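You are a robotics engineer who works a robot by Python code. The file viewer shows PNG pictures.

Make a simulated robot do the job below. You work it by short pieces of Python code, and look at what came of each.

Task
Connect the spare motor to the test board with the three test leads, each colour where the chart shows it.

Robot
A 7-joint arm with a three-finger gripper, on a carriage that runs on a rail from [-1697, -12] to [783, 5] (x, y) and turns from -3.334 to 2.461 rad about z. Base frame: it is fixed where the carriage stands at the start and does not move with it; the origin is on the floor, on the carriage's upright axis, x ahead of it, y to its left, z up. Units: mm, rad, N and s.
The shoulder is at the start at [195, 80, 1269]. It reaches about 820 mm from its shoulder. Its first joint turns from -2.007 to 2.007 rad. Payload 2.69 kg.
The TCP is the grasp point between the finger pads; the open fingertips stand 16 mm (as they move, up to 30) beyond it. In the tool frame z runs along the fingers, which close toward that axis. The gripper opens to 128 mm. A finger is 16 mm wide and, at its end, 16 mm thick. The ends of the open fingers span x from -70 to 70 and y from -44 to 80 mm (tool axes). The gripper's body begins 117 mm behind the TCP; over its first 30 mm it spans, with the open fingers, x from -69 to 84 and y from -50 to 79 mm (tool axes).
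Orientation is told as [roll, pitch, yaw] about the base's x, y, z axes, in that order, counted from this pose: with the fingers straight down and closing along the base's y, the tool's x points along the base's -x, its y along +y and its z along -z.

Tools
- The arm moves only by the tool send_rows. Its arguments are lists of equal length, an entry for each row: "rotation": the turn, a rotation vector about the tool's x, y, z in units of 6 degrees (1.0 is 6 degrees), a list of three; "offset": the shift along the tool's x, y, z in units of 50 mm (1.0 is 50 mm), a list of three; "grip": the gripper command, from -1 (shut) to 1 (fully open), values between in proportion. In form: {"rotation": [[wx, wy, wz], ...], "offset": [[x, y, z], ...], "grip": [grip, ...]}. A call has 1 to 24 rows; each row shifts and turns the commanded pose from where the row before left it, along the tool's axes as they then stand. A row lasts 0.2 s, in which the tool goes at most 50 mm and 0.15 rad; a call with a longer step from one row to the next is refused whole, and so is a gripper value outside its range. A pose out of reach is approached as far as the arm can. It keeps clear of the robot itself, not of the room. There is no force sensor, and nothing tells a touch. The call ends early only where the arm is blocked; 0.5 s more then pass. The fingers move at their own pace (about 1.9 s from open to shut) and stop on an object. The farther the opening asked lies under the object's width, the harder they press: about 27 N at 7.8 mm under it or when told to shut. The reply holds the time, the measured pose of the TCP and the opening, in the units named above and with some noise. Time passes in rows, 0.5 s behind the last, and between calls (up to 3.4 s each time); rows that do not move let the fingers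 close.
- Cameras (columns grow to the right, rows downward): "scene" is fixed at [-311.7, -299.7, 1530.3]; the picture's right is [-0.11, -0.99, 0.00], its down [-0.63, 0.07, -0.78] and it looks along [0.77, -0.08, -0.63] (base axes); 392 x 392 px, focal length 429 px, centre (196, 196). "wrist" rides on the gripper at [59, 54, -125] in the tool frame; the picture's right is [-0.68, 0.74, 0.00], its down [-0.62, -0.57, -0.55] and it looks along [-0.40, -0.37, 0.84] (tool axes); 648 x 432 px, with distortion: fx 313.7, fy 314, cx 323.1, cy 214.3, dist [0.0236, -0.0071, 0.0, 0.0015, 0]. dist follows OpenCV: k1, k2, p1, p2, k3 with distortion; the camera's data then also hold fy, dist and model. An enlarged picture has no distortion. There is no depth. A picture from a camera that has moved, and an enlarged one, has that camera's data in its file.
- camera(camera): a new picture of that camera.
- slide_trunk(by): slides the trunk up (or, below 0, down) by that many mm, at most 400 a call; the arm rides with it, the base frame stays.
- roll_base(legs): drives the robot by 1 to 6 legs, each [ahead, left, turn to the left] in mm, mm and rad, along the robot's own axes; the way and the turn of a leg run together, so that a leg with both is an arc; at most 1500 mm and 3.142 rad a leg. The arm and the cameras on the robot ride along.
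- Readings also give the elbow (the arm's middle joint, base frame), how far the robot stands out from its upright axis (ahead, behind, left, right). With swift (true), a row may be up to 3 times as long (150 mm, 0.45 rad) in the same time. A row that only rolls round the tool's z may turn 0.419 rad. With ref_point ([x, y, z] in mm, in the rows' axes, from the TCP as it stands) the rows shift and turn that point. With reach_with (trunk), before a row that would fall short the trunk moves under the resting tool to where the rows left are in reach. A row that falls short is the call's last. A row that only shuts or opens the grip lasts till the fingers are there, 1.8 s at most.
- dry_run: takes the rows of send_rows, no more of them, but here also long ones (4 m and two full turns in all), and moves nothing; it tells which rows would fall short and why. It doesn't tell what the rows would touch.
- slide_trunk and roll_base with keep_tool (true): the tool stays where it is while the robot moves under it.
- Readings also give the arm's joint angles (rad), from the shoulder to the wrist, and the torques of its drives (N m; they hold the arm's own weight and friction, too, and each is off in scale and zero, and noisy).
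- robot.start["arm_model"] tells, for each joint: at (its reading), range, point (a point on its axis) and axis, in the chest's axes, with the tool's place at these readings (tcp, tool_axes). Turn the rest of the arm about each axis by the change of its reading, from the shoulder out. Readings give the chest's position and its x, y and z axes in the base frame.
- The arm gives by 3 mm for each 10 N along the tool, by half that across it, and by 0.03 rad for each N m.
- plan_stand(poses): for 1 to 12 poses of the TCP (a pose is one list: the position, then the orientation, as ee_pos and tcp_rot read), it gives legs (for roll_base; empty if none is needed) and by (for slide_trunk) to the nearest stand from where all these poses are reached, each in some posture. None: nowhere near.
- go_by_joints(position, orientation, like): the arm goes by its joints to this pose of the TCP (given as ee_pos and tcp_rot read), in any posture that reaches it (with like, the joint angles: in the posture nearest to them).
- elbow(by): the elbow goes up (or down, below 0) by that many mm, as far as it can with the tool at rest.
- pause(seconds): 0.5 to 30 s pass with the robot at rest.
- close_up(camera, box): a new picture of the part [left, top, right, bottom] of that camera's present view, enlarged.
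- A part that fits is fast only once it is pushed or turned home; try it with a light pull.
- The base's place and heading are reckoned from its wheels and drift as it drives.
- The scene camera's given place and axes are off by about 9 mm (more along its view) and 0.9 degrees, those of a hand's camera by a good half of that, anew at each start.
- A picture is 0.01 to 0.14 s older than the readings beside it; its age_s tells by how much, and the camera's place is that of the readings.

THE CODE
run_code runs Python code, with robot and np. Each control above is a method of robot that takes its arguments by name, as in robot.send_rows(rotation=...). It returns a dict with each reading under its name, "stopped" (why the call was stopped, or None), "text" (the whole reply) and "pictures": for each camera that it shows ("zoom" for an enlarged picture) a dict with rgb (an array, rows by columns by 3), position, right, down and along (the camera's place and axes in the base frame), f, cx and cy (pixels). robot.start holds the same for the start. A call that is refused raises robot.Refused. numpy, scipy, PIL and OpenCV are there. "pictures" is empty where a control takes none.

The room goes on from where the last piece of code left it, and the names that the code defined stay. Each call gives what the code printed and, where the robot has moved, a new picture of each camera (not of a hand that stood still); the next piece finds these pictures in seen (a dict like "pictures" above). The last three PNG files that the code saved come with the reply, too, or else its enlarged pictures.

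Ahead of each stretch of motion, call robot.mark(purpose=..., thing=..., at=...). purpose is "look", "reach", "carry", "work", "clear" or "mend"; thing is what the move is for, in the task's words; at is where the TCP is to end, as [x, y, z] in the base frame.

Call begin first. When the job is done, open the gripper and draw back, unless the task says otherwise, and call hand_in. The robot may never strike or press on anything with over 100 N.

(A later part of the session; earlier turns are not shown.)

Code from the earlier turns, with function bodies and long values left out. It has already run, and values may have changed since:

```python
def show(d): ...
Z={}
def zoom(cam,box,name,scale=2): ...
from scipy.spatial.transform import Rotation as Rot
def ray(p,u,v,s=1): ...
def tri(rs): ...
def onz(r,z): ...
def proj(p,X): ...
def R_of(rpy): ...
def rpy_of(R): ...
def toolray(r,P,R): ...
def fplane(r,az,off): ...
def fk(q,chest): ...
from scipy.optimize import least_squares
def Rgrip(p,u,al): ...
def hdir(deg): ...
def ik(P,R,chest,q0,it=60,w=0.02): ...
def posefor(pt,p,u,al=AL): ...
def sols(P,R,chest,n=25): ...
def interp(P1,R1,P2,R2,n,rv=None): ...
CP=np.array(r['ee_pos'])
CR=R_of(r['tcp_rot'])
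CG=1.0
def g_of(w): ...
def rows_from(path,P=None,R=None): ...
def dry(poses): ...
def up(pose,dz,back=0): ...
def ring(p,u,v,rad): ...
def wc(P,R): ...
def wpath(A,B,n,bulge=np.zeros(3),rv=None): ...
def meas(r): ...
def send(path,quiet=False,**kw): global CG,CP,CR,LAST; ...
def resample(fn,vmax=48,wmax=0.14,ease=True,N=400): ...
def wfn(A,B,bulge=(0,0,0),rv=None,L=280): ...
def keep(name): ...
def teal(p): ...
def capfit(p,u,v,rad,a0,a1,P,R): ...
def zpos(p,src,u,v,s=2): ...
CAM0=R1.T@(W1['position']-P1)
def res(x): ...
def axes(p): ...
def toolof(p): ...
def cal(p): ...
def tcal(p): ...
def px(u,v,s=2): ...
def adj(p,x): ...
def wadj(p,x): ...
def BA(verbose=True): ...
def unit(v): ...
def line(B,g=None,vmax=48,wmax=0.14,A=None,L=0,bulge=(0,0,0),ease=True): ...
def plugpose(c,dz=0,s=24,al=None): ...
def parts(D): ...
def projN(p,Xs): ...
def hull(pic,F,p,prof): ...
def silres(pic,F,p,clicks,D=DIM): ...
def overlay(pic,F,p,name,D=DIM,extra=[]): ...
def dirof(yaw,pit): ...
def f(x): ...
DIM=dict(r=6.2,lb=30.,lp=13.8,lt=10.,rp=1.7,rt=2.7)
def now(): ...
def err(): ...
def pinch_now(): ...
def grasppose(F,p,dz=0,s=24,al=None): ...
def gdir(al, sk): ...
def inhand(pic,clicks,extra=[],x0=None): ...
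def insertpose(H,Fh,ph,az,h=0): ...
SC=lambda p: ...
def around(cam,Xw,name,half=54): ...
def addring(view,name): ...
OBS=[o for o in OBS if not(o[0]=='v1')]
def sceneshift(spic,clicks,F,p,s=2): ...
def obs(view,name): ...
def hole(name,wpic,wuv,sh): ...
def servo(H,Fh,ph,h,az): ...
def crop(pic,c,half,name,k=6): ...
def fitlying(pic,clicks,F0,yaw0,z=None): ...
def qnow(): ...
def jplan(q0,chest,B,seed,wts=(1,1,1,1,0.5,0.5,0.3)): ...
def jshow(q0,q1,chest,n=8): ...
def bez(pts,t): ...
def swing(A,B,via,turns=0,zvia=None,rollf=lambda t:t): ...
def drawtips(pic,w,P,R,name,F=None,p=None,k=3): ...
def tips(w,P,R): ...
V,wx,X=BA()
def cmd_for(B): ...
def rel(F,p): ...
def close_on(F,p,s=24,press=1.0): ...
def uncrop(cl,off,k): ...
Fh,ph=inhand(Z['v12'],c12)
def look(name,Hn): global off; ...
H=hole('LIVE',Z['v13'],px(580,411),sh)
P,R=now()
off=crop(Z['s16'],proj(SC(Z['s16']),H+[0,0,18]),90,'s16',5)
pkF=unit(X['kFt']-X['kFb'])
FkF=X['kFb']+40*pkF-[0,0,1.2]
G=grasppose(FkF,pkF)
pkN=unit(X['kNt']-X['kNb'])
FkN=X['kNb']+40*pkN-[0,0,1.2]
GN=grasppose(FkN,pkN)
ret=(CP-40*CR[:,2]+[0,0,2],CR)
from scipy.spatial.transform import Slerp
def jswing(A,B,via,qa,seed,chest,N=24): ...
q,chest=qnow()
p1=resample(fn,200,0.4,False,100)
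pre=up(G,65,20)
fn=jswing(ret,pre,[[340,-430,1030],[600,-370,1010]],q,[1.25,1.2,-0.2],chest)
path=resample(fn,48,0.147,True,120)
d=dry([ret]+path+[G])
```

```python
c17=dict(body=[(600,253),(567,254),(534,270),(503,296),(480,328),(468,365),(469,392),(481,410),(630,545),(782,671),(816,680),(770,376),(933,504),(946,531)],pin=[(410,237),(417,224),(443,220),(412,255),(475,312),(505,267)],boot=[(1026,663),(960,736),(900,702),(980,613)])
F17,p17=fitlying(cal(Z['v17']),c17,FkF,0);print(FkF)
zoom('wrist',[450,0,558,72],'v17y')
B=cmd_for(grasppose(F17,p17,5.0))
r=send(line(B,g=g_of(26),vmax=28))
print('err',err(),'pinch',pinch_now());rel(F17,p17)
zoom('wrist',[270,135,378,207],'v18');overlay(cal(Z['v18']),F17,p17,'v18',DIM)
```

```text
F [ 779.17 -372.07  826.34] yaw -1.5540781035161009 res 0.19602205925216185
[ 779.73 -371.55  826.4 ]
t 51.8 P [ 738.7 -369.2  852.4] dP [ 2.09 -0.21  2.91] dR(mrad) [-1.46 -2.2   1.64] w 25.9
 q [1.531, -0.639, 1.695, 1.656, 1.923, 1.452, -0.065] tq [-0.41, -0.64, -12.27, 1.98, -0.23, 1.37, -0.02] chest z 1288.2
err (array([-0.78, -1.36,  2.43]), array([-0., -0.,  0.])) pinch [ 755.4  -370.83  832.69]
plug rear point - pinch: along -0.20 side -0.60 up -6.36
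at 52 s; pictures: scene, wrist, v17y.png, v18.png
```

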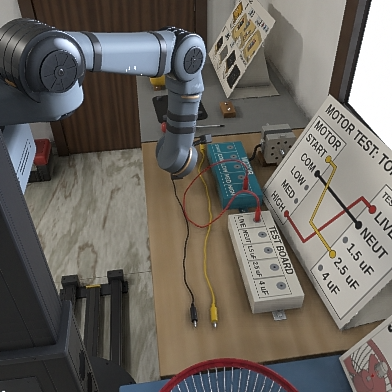

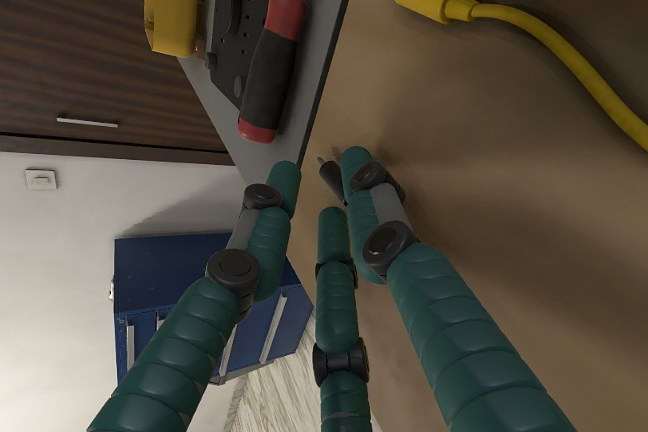

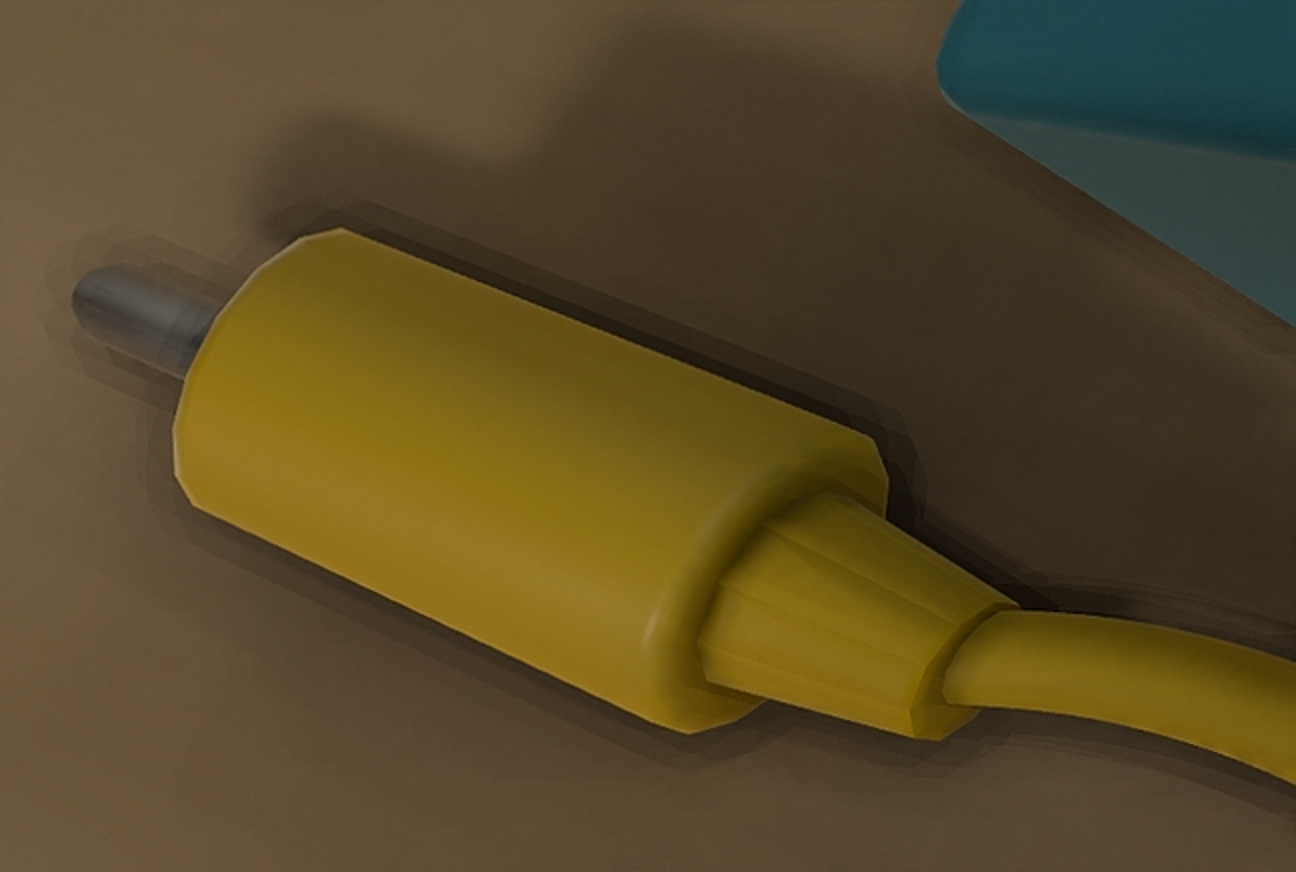

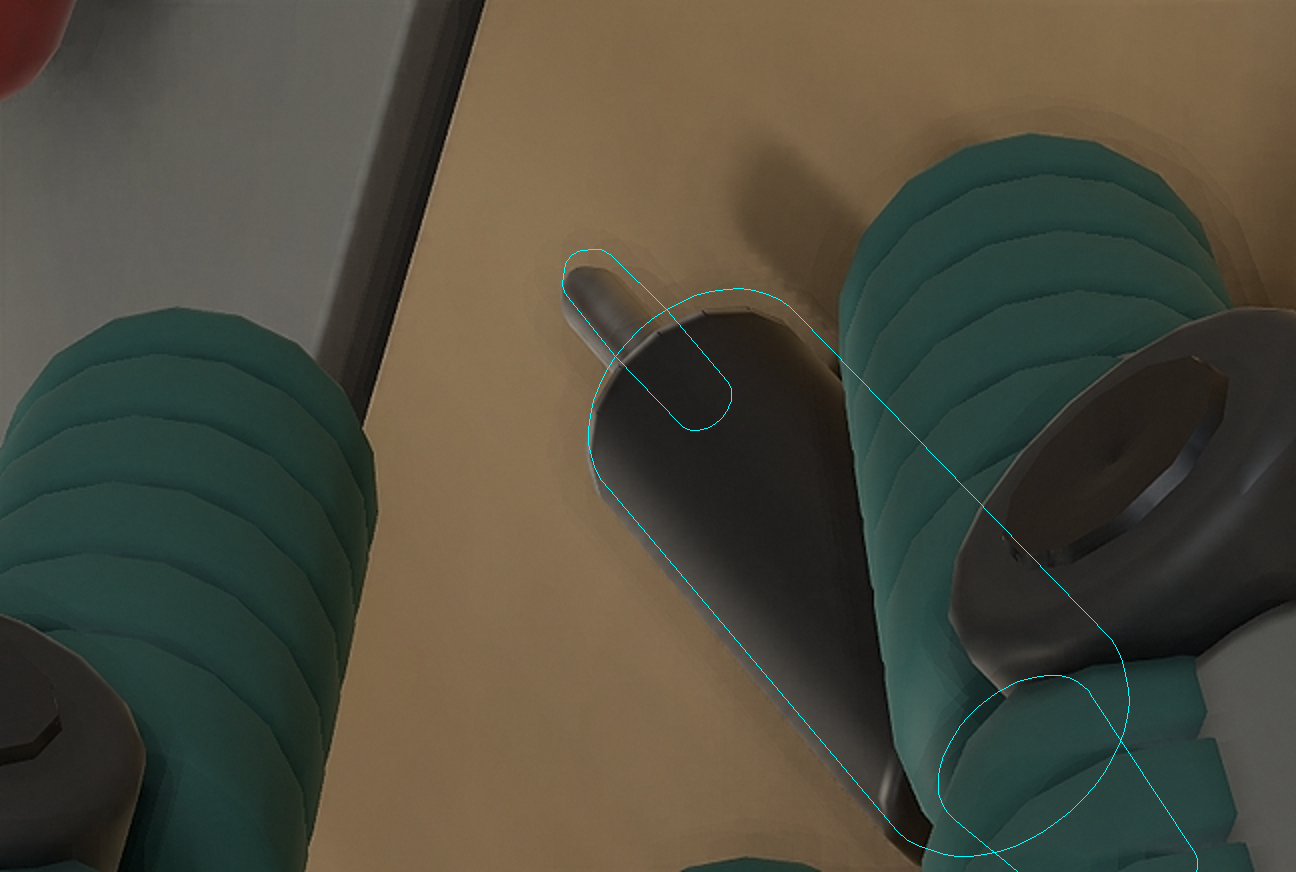

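```python
c18=dict(body=[(748,308),(705,312),(660,332),(622,368),(597,412),(591,455),(600,494),(740,659),(884,834),(920,864),(785,323),(838,375)],pin=[(562,297),(566,277),(581,266),(606,269),(565,312),(607,362),(648,308)])
Fa,pa=fitlying(cal(Z['v18']),c18,F17,0);rel(Fa,pa)
Fb,pb=fitlying(cal(Z['v18']),c18,F17,0,826.3);rel(Fb,pb)
w=close_on((Fa+Fb)/2,pa,s=24.3)
ins=insertpose(X['COM'],Fh,ph,75,14+14)
if 15<w<18:
    robot.mark(purpose='carry',thing='black test lead, plug to motor COM',at=(ins[0]-[0,0,28]).tolist())
    r=send(line((CP+[-8,-3,50],CR),vmax=22))
zoom('wrist',[270,135,378,207],'v19');overlay(tcal(Z['v19']),Fh,ph,'v19',DIM)
```

```text
F [ 779.07 -371.2   826.08] yaw -1.5074426816778899 res 0.10161257224815028
plug rear point - pinch: along -0.33 side 0.25 up -6.61
F [ 778.75 -371.35  826.3 ] yaw -1.4516053743569135 res 0.10214415575669321
plug rear point - pinch: along -0.64 side 0.07 up -6.39
t 53.3 P [ 736.6 -369.1  846.3] dP [ 0.77 -0.31  1.91] dR(mrad) [ 1.29 -4.14 -1.54] w 16.0
 q [1.527, -0.634, 1.714, 1.641, 1.925, 1.459, -0.066] tq [0.3, 0.54, -11.3, 1.72, 0.55, 0.75, 0.01] chest z 1288.2
pinch-axis [0.25 0.52 2.44]
t 54.6 P [ 728.5 -372.3  896. ] dP [ 0.67 -0.51  1.61] dR(mrad) [-0.25  1.16 -6.66] w 16.0
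 q [1.56, -0.651, 1.539, 1.852, 1.913, 1.484, -0.108] tq [-0.6, -0.17, -12.29, 1.97, -0.6, 1.2, 0.03] chest z 1288.2
at 55 s; pictures: scene, wrist, v19.png
```

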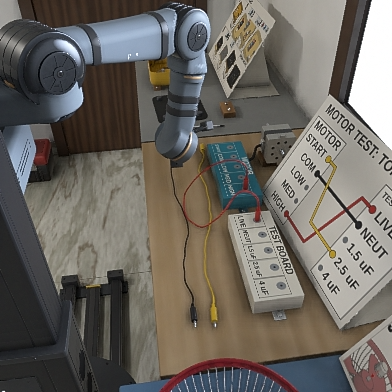

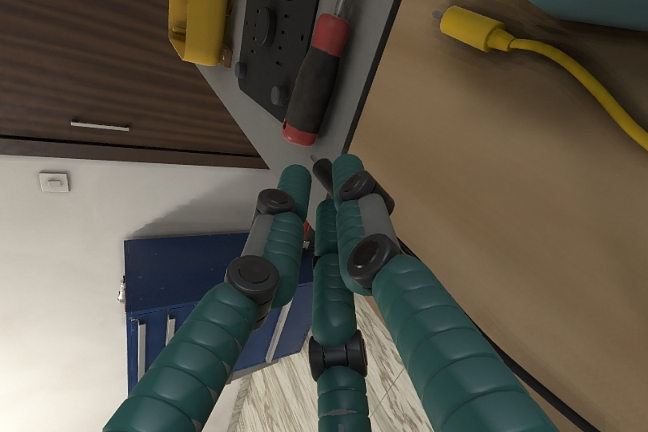

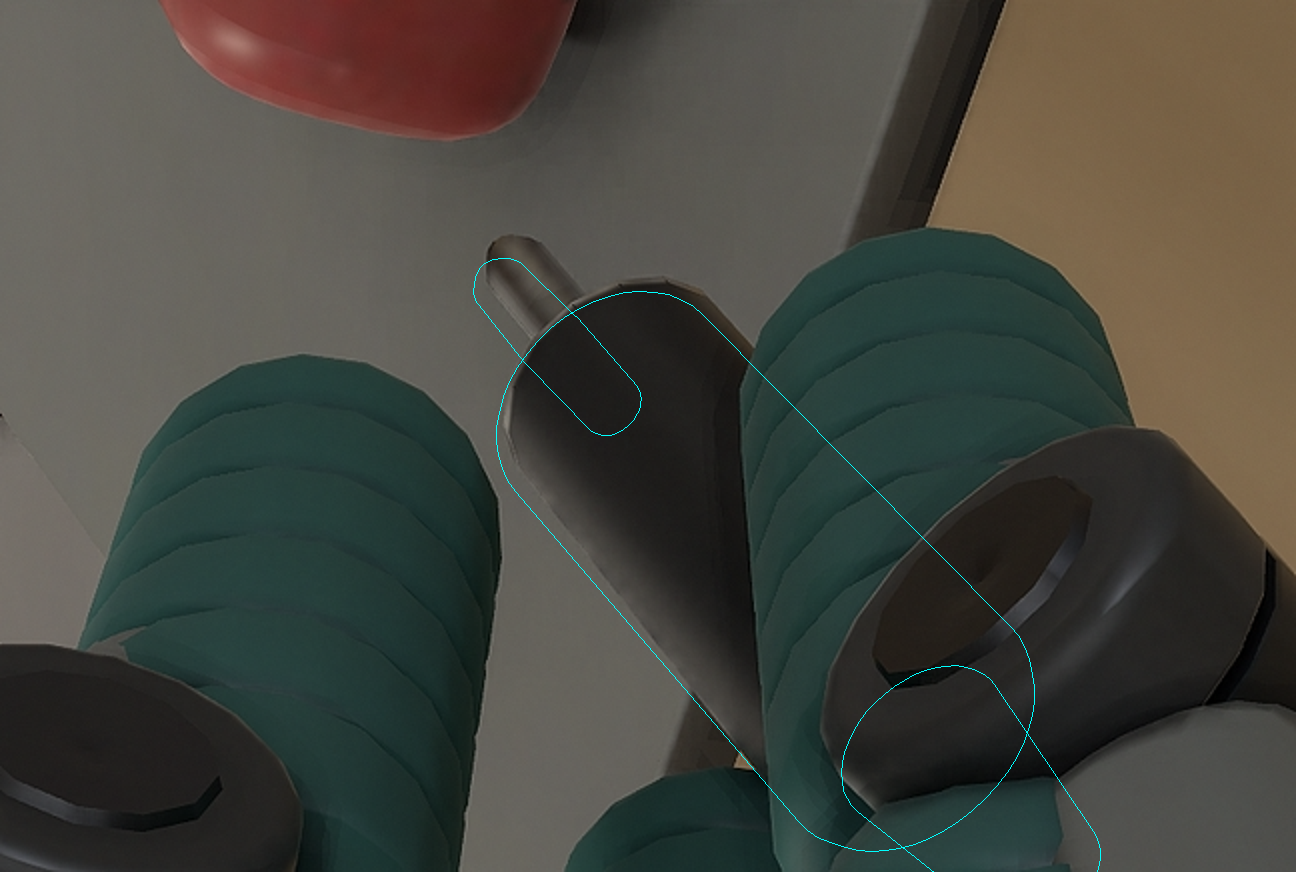

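```python
c19=dict(body=[(666,277),(699,288),(625,278),(578,297),(537,332),(510,376),(502,418),(512,459),(620,598),(755,763),(748,346)],pin=[(486,262),(490,247),(504,236),(530,237),(487,276),(528,328),(575,285)])
Fh,ph=inhand(Z['v19'],c19)
cy=dict(body=[(342,228),(303,236),(260,266),(219,314),(187,374),(173,434),(175,474),(192,505),(420,612),(650,721),(690,734),(600,329),(872,437),(888,476)],pin=[(71,303),(80,281),(103,266),(84,331),(170,372),(205,298)],boot=[(1018,606),(940,740),(916,739),(950,562),(840,719)])
FyF,pyF=fitlying(cal(Z['v17y']),cy,[770,-460,826],0)
print('box corner',onz(ray(cal(Z['v17y']),935,70,2),860.5),onz(ray(cal(Z['v17y']),960,108,2),860.5),onz(ray(cal(Z['v17y']),1290,158,2),860.5),onz(ray(cal(Z['v17y']),1290,325,2),820))
ins=insertpose(X['COM'],Fh,ph,75,14+12)
path=line(ins,L=100,bulge=(0,0,55))
print(len(path),np.array([p+R@(Fh+14*ph) for p,R,g in path])[::2])
ret2=up(ins,-25,40);f3=swing(ret2,up(GN,60,15),[[640,-400,1030],[330,-340,1020]]);p3=resample(f3,200,0.6,False,100)
d=dry([(p,R) for p,R,g in path]+[up(ins,-32),ret2]+p3)
if 'every row' in d['text']:
    r=send(path);print('err',err());look('20',X['COM']+[0,0,4])
```

```text
a,u,s [ 0.16 -2.53 25.94] lean,skew [27.25 -0.44] sd [0.19 0.24 0.38] [0.22 0.19] max res 3.0574935033362816
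F [ 768.67 -462.19  827.04] yaw -6.412888498288343 res 0.17853864804743041
box corner [ 720.85 -470.81  860.5 ] [ 719.28 -469.89  860.5 ] [ 707.78 -469.89  860.5 ] [ 728.71 -472.53  820.  ]
16 [[ 784.98 -374.02  875.54]
 [ 772.27 -379.28  885.22]
 [ 754.75 -390.26  889.72]
 [ 733.84 -407.1   890.54]
 [ 711.18 -429.52  888.91]
 [ 688.56 -456.86  885.67]
 [ 667.75 -488.14  881.26]
 [ 650.41 -522.09  875.66]]
every row is in reach
t 58.7 P [ 653.8 -509.6  936.5] dP [1.46 0.46 2.73] dR(mrad) [-0.1   1.35 -1.71] w 16.0
 q [0.047, 1.012, 1.19, 1.384, -1.124, 0.45, 2.082] tq [-0.08, 0.04, -15.5, -0.42, -0.48, 0.07, 0.01] chest z 1288.2
err (array([0.55, 0.58, 4.03]), array([-0.,  0., -0.]))
at 59 s; pictures: scene, wrist, v20.png, s20.png
```

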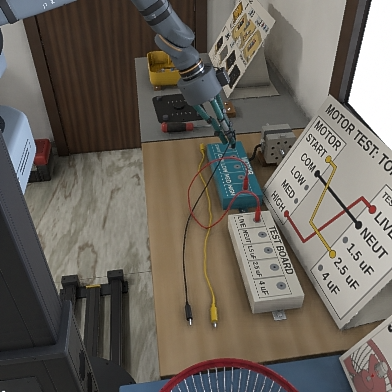

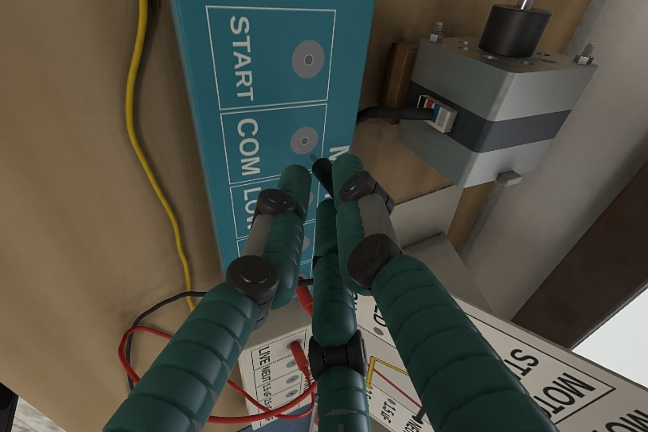

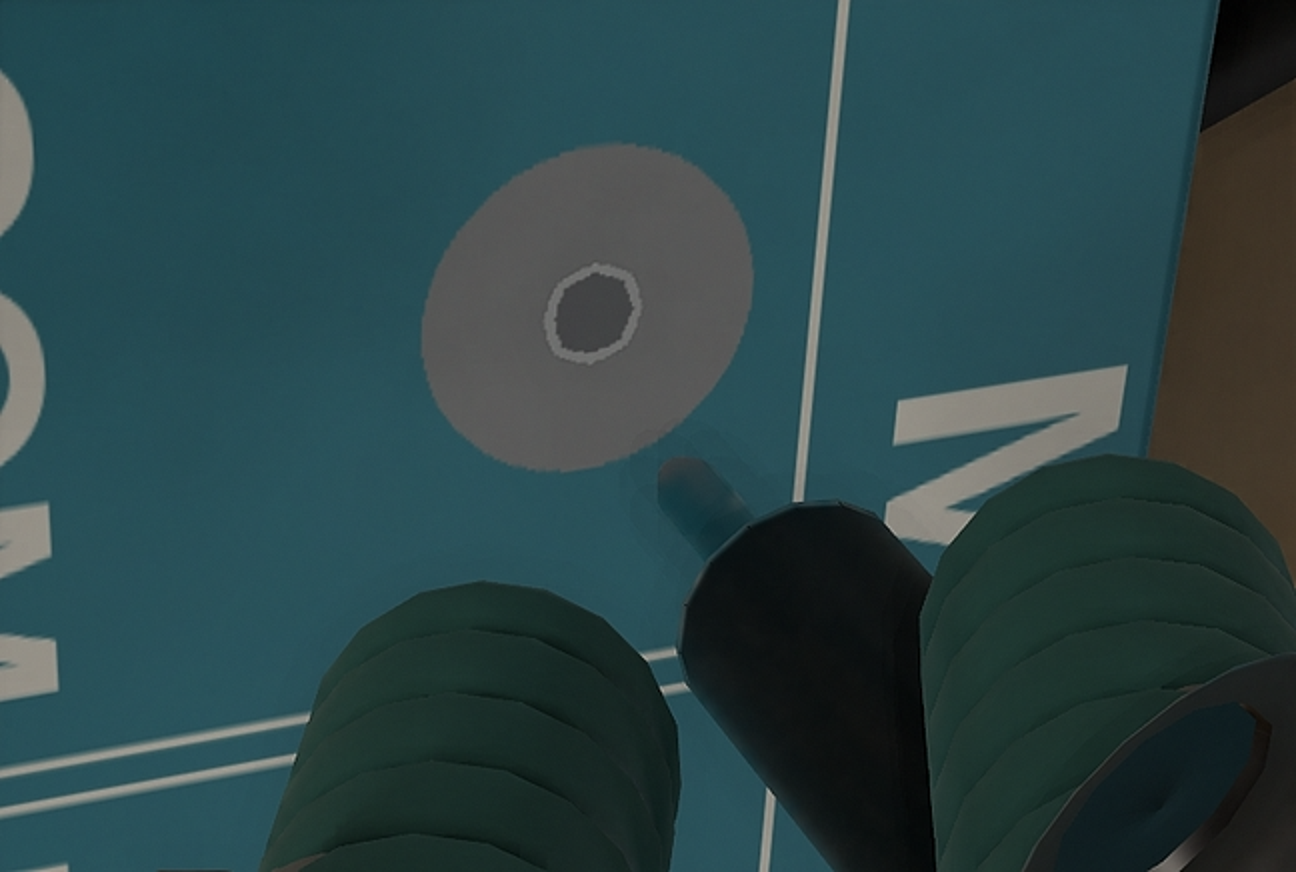

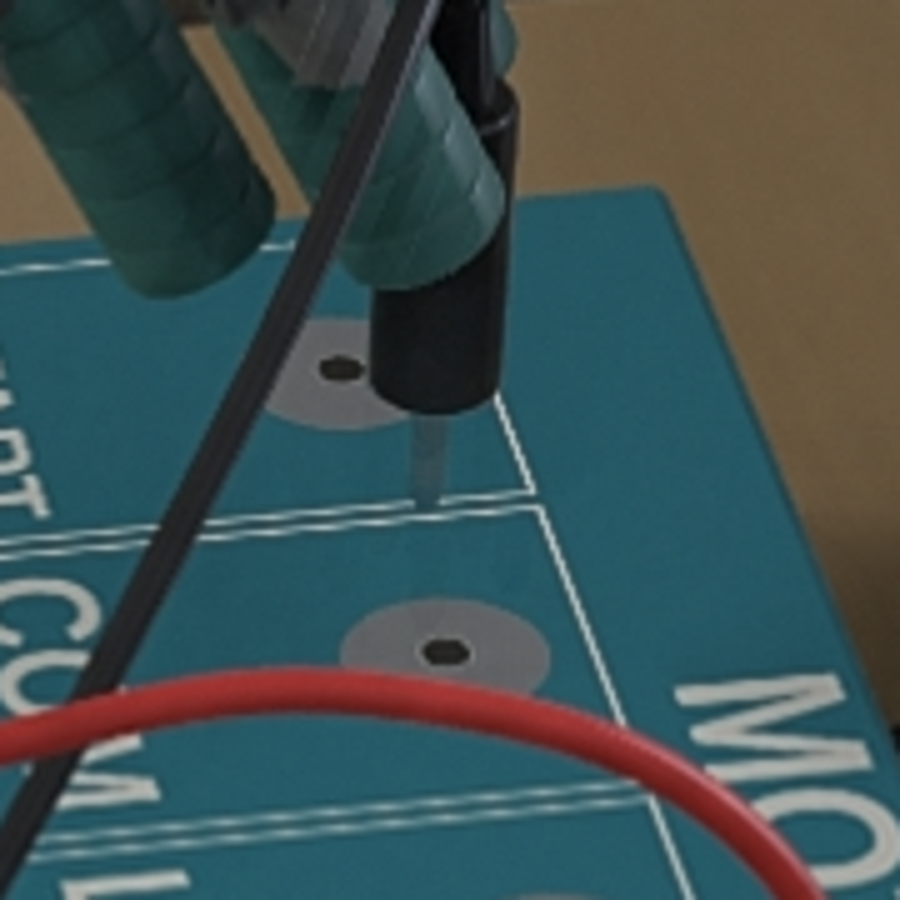

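```python
c20=dict(body=[(838,501),(875,514),(797,502),(750,522),(711,559),(686,604),(677,647),(685,685),(760,781),(828,867),(927,573)],pin=[(657,486),(661,469),(675,458),(700,458),(659,502),(700,554),(745,504)])
Fh,ph=inhand(Z['v20'],c20)
P,R=now()
sh=sceneshift(Z['s20'],uncrop(dict(body=[(369,372),(373,310),(500,378),(510,240),(520,115),(436,415),(388,403),(480,405)],pin=[(411,470),(447,465),(427,511)]),off,5),P+R@Fh,R@ph)
H=hole('COM',Z['v20'],px(593,314),sh);print('tip-H',P+R@(Fh+13.8*ph)-H,R@ph)
addring('v20','START');OBS.append(('v20',Z['v20'],'COM',px(593,314)))
B=servo(H,Fh,ph,13.8+3.5,75);print(B[0]-CP)
r=send(line(B,vmax=8))
P,R=now();print('tip-H',P+R@(Fh+13.8*ph)-H,R@ph)
look('21',H);overlay(tcal(Z['v21']),Fh,ph,'v21',DIM,[Fh+(13.8+k)*ph for k in (0,3,6)])
```

```text
a,u,s [ 0.05 -2.   25.2 ] lean,skew [27.98 -1.19] sd [0.19 0.25 0.37] [0.22 0.2 ] max res 1.7860251697195773
scene shift [-1.02  0.39] res 0.3264557215094771
hole [ 647.82 -532.15  861.62] [0.05, 0.05]
tip-H [-0.12  2.62 17.05] [ 0.01  0.01 -1.  ]
START [337.93 198.15] (194.0, 232.1, 62, 0.24) rad 122.30700409820268
[  0.46  -1.91 -13.83]
t 59.8 P [ 652.5 -511.   922.1] dP [-0.3   0.97  2.16] dR(mrad) [-1.07 -1.18 -0.  ] w 16.0
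 q [0.023, 1.042, 1.243, 1.34, -1.175, 0.436, 2.105] tq [-0.54, 0.02, -15.67, -0.67, -0.57, 0.09, 0.06] chest z 1288.2
tip-H [-0.53  0.25  1.68] [ 0.  0. -1.]
at 60 s; pictures: scene, wrist, s21.png, v21.png
```

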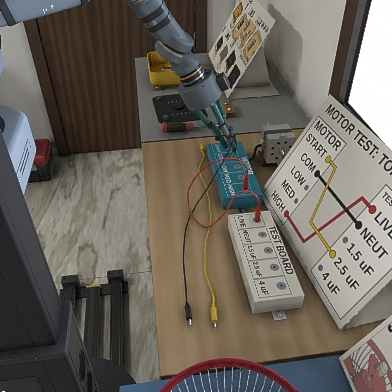

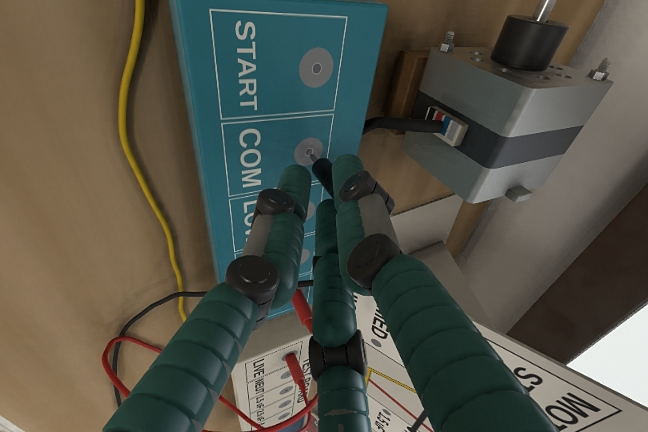

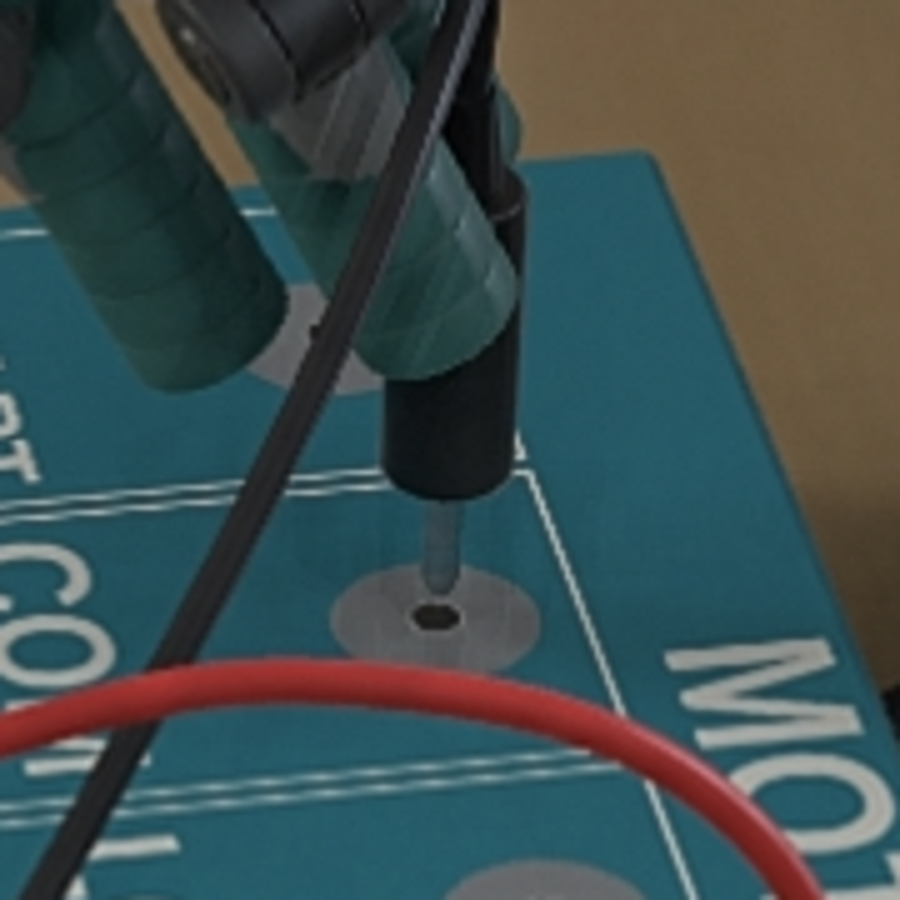

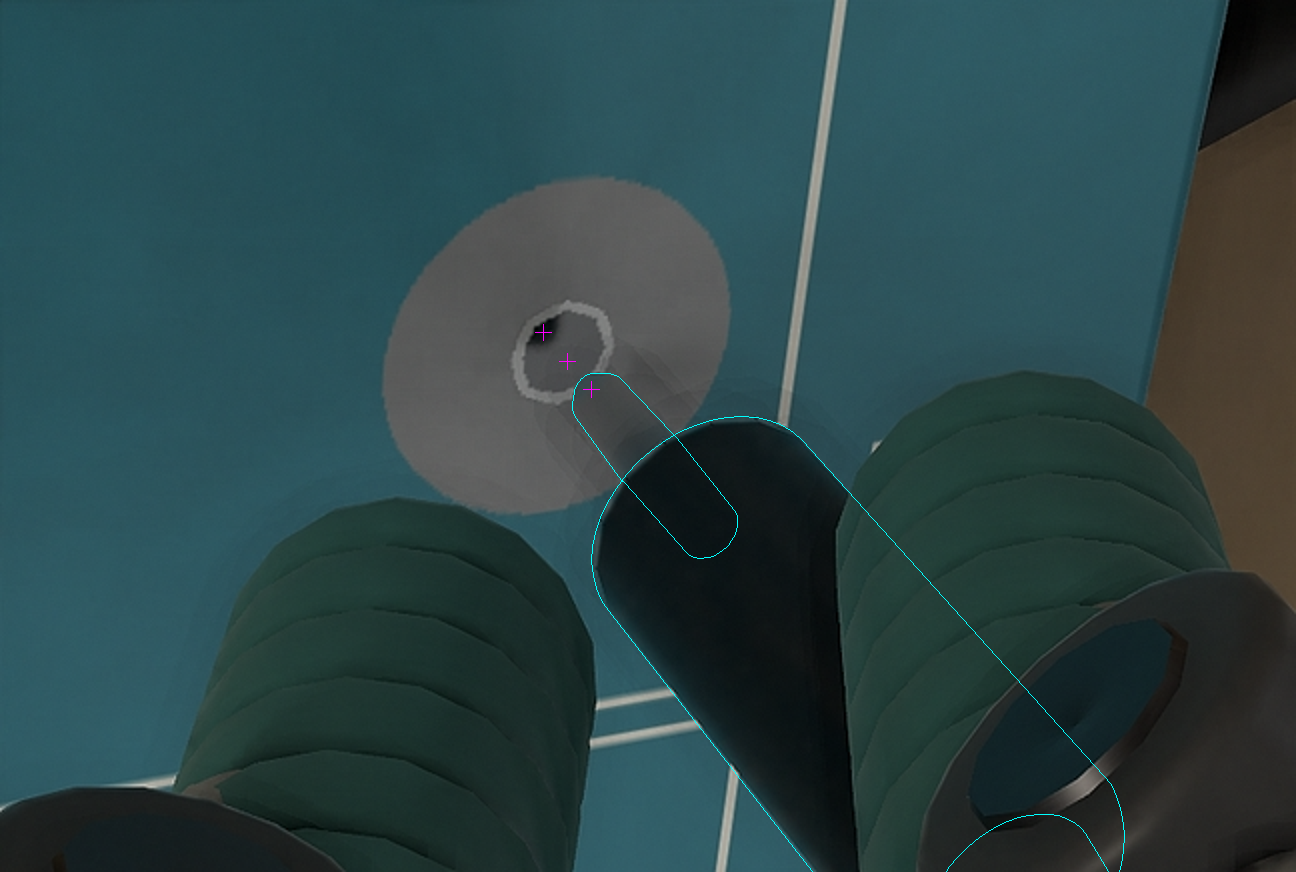

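```python
P,R=now()
sh=sceneshift(Z['s21'],uncrop(dict(body=[(382,460),(386,395),(512,465),(520,340),(528,205),(448,501),(400,489),(492,492)],pin=[(425,560),(461,555),(441,596)]),off,5),P+R@Fh,R@ph)
H=hole('COM',Z['v21'],px(563,352),sh);d=P+R@(Fh+13.8*ph)-H;print('tip-H',d,R@ph)
def press(d,what,over=5.6):
    robot.mark(purpose='work',thing=what,at=(CP-[0,0,13.8+d[2]]).tolist())
    Pc=CP-[d[0],d[1],0];h=d[2];tot=h+13.8+over
    dzs=[max(h-1.5,0),h+0.5,h+3,h+7,h+11,tot-4.5,tot-2,tot]
    r=send([(Pc-[0,0,dz],CR,CG) for dz in dzs])
    P,R=now();print('face-H',P+R@Fh-H,R@ph,'err',err())
press(d,'black test lead, press into motor COM')
look('22',H);overlay(tcal(Z['v22']),Fh,ph,'v22',DIM)
```

```text
scene shift [-0.65 -1.48] res 0.35618411374955494
hole [ 647.52 -531.77  859.67] [0.14, 0.14]
tip-H [-0.22 -0.13  3.62] [ 0.  0. -1.]
t 61.8 P [ 653.5 -512.5  903.9] dP [ 0.48 -0.66  6.98] dR(mrad) [-9.16 -0.7   0.51] w 16.0
 q [0.007, 1.056, 1.309, 1.278, -1.203, 0.438, 2.135] tq [-0.33, -0.09, -10.53, 0.61, 0.01, -0.25, 0.07] chest z 1288.7
face-H [ 0.09 -1.14  1.14] [ 0.   -0.01 -1.  ] err (array([-0.37, -0.1 ,  8.49]), array([-0.01, -0.  , -0.  ]))
at 62 s; pictures: scene, wrist, s22.png, v22.png
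```

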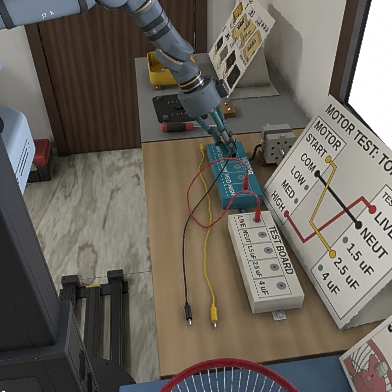

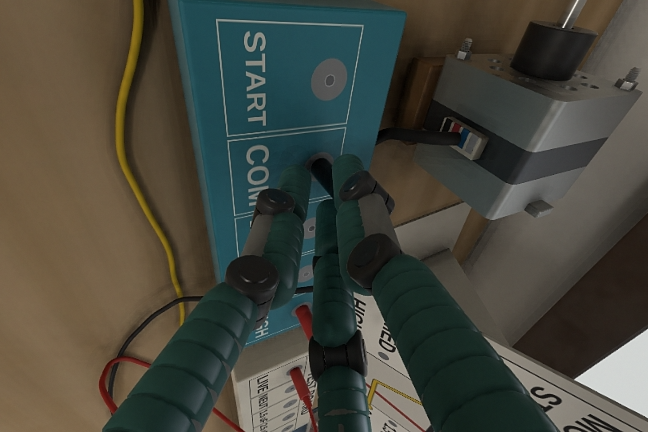

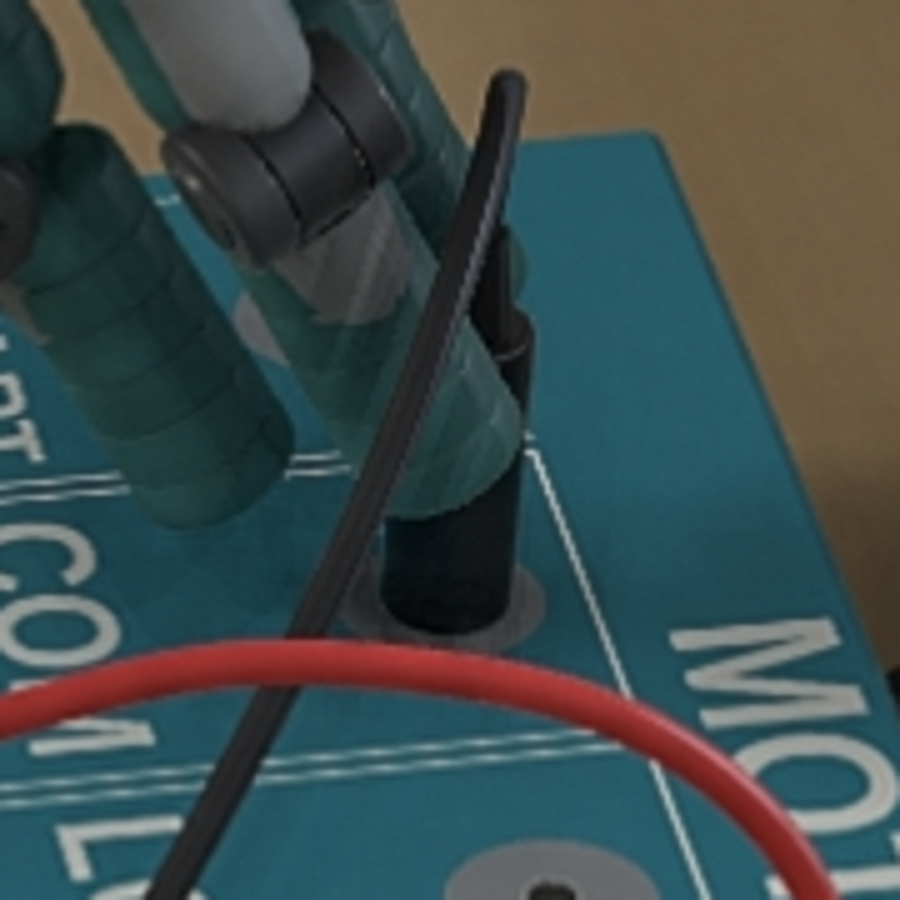

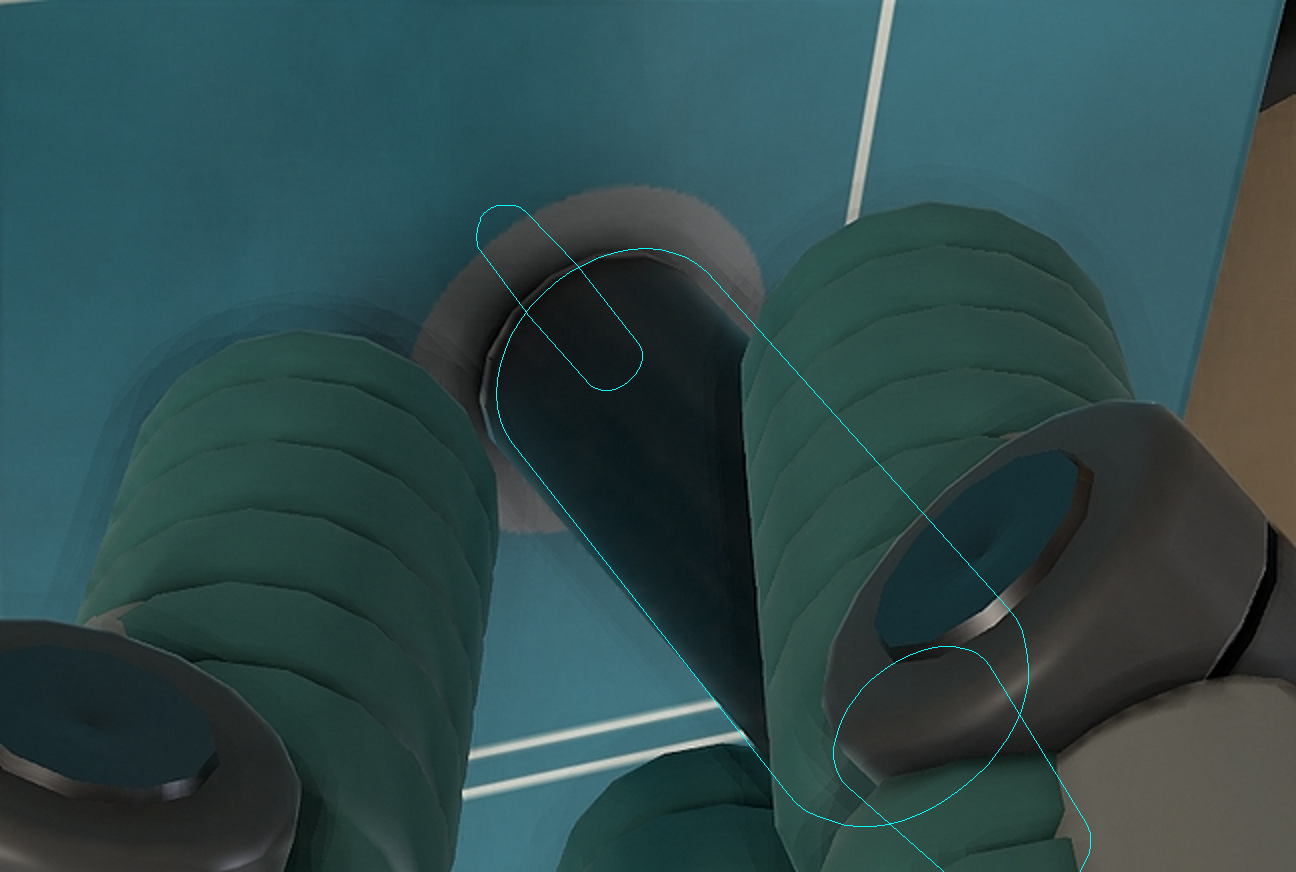

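```python
robot.mark(purpose='work',thing='black test lead, light pull at motor COM',at=(CP+[0,0,8]).tolist())
r=send(line((CP+[0,0,8],CR),vmax=4))
P,R=now();print('face-H',P+R@Fh-H,'err',err())
around('scene',H+[0,0,20],'s23');off=crop(Z['s23'],proj(SC(Z['s23']),H+[0,0,18]),90,'s23',5)
zoom('scene',[168,280,233,345],'s_near3');zoom('scene',[165,130,295,260],'s_all');
```

```text
t 62.4 P [ 653.6 -512.8  904.1] dP [ 0.58 -0.96 -0.82] dR(mrad) [ 1.63 -1.33 -1.83] w 16.0
 q [0.021, 1.044, 1.297, 1.292, -1.183, 0.438, 2.117] tq [-0.81, -1.41, -17.92, -1.34, -0.63, -0.2, 0.02] chest z 1287.3
face-H [ 0.13 -1.99  1.44] err (array([-0.23, -1.39,  0.99]), array([ 0., -0., -0.]))
at 62 s; pictures: scene, wrist, s23.png, s_near3.png, s_all.png
```

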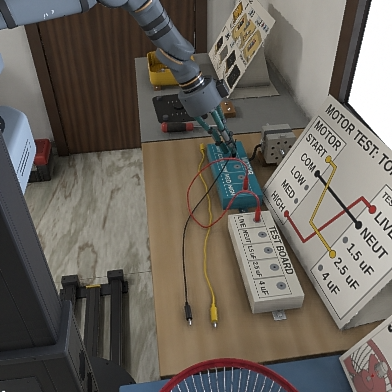

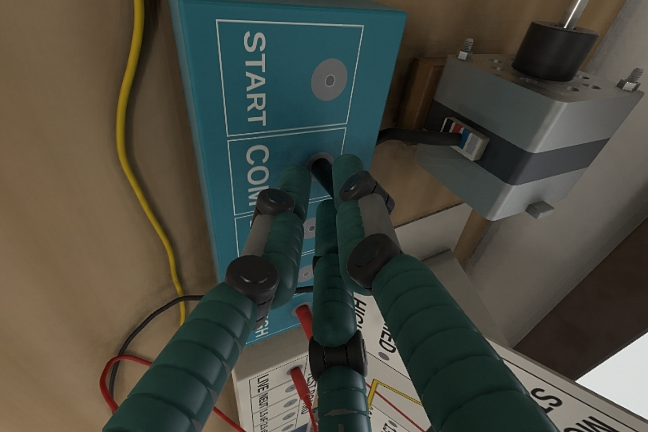

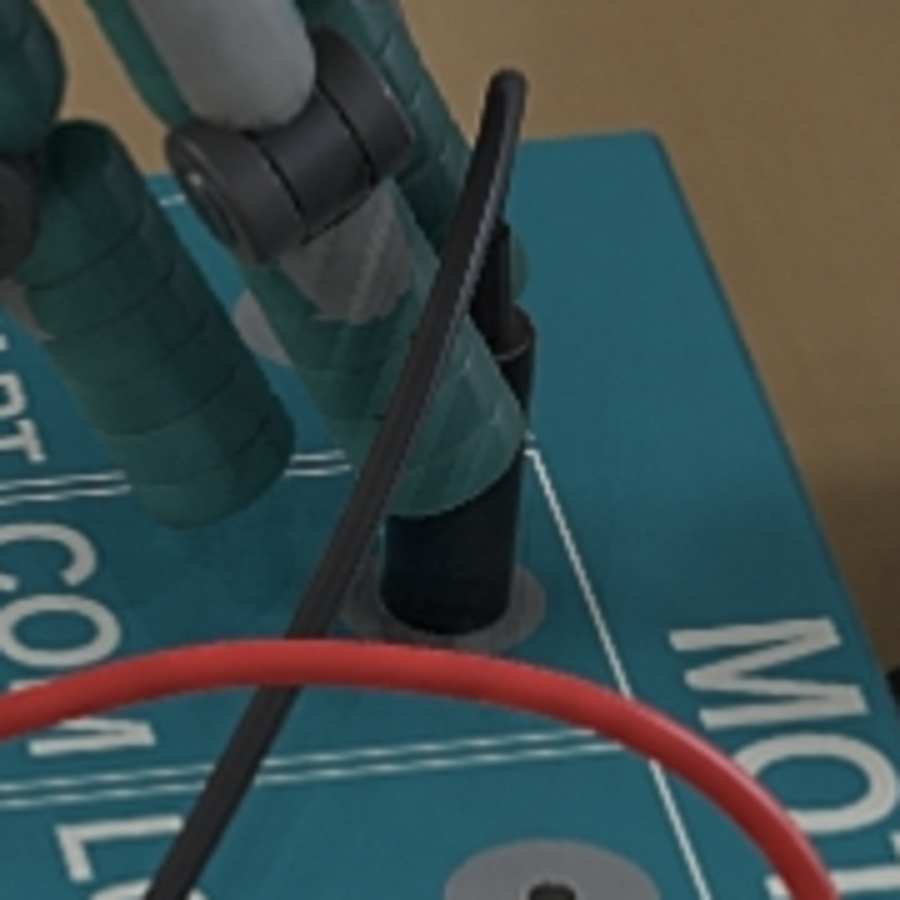

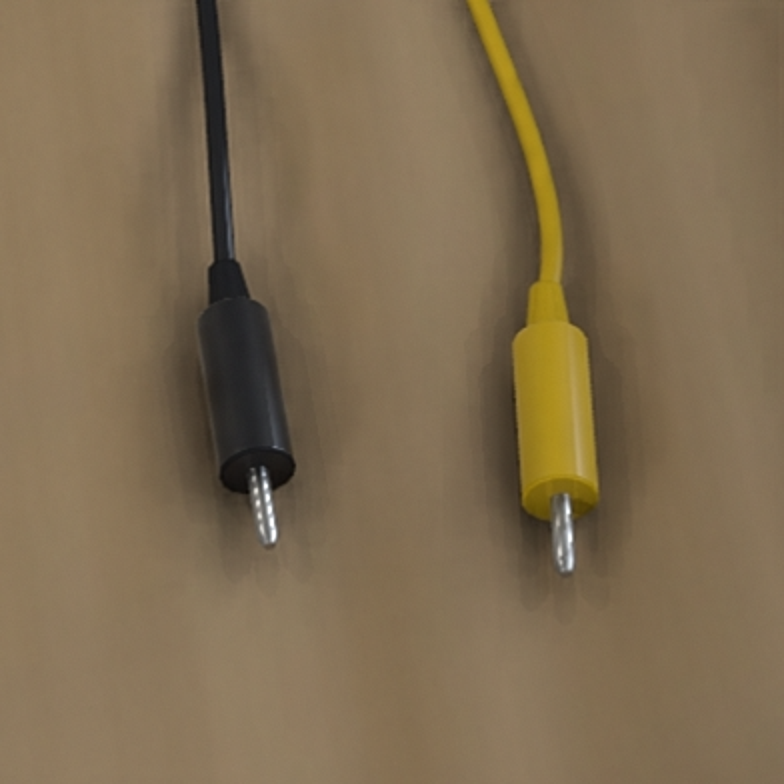

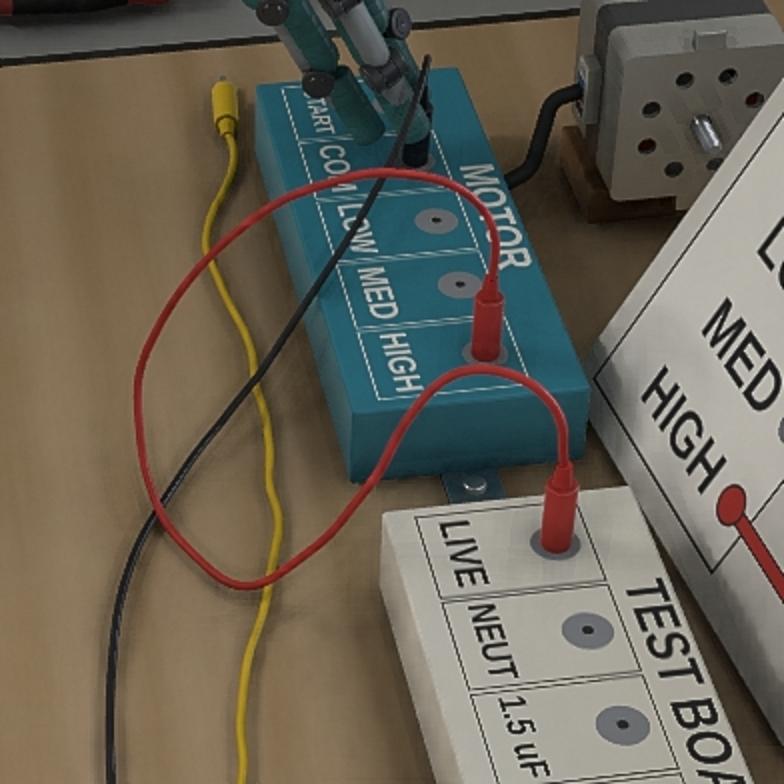

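```python
FkN,pkN=fitlying(SC(Z['s_near3']),dict(body=[(198,328),(208,395),(220,468),(266,306),(281,385),(296,464),(240,491),(288,481)],pin=[(269,548),(257,535),(277,533)],boot=[(209,266),(239,262)]),[165,-345,827],np.pi,827.2)
FyN,pyN=fitlying(SC(Z['s_near3']),dict(body=[(512,345),(517,420),(522,497),(587,338),(593,415),(599,494),(543,518),(585,513)],pin=[(566,575),(555,562),(575,560)],boot=[(531,286),(561,285)]),[157,-395,827],np.pi,827.2)
FkN[2]=826.3;G=grasppose(FkN,pkN);pre=up(G,65,20)
q,chest=qnow();ret=(CP-40*CR[:,2]+[0,0,2],CR)
fn=jswing(ret,pre,[[680,-400,1050],[350,-320,1050]],q,[-2.1,1.25,0.1],chest);print(fn.qs[::4])
path=resample(fn,48,0.147,True,120);print(len(path),np.array([np.r_[p+R@[0,0,25],wc(p,R),p+R@CAM0] for p,R in path[::3]]))
ins=insertpose(X['NEUT'],Fh,ph,110,14+12)
p2=resample(wfn(up(G,50),ins,(0,0,45),L=100),150,0.45,False)
d=dry([ret]+path[1::2]+[G,up(G,50)]+p2+[up(ins,-33)]);assert 'every row' in d['text']
robot.mark(purpose='clear',thing='black test lead, motor COM',at=ret[0].tolist())
r=send([(CP,CR,g_of(24)),(CP-12*CR[:,2],CR,g_of(24)),(ret[0],ret[1],g_of(24))],quiet=True)
robot.mark(purpose='reach',thing='black test lead, free plug',at=G[0].tolist())
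r=send([(p,R,g_of(28)) for p,R in path])
print('err',err(),'pinch',pinch_now())
around('wrist',FkN-12*pkN,'v24',54);
```

```text
F [ 168.43 -348.7   827.2 ] yaw 180.90860978205308 res 0.33530633534079046
F [ 156.82 -395.64  827.2 ] yaw 173.92221299124992 res 0.18932025647168305
[[-0.05  1.1   1.17  1.4  -1.15  0.46  2.09]
 [-0.19  1.16  0.99  1.6  -1.28  0.59  1.76]
 [-0.28  1.24  0.87  1.8  -1.41  0.73  1.43]
 [-0.3   1.33  0.84  1.96 -1.53  0.86  1.1 ]
 [-0.24  1.4   0.93  2.02 -1.66  1.    0.77]
 [-0.11  1.48  1.15  1.92 -1.78  1.14  0.44]
 [ 0.05  1.52  1.46  1.62 -1.91  1.27  0.11]]
18 [[ 656.09 -497.03  929.87  696.09 -357.12 1197.91  753.9  -419.97 1044.08]
 [ 636.22 -449.81  979.06  703.71 -303.88 1238.24  732.95 -345.02 1069.69]
 [ 574.51 -407.13 1009.02  683.84 -264.61 1255.51  666.3  -285.28 1081.67]
 [ 485.08 -373.37 1016.8   646.7  -250.61 1244.47  575.01 -247.   1083.83]
 [ 381.04 -350.71 1001.42  595.72 -269.12 1202.12  478.28 -234.27 1075.82]
 [ 263.07 -342.47  952.7   518.97 -317.81 1116.82  375.28 -251.27 1040.11]]
every row is in reach
t 68.0 P [ 228.5 -345.7  922.7] dP [-1.14  2.03  0.98] dR(mrad) [ 3.31  3.04 -4.52] w 27.9
 q [0.508, 0.981, 1.452, 1.918, -1.977, 1.276, 0.422] tq [-0.52, 0.27, -11.43, 3.28, 0.48, 1.47, 0.04] chest z 1289.0
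err (array([ 0.82, -0.65,  1.35]), array([ 0.,  0., -0.])) pinch [ 210.88 -348.55  903.87]
at 68 s; pictures: scene, wrist, v24.png
```

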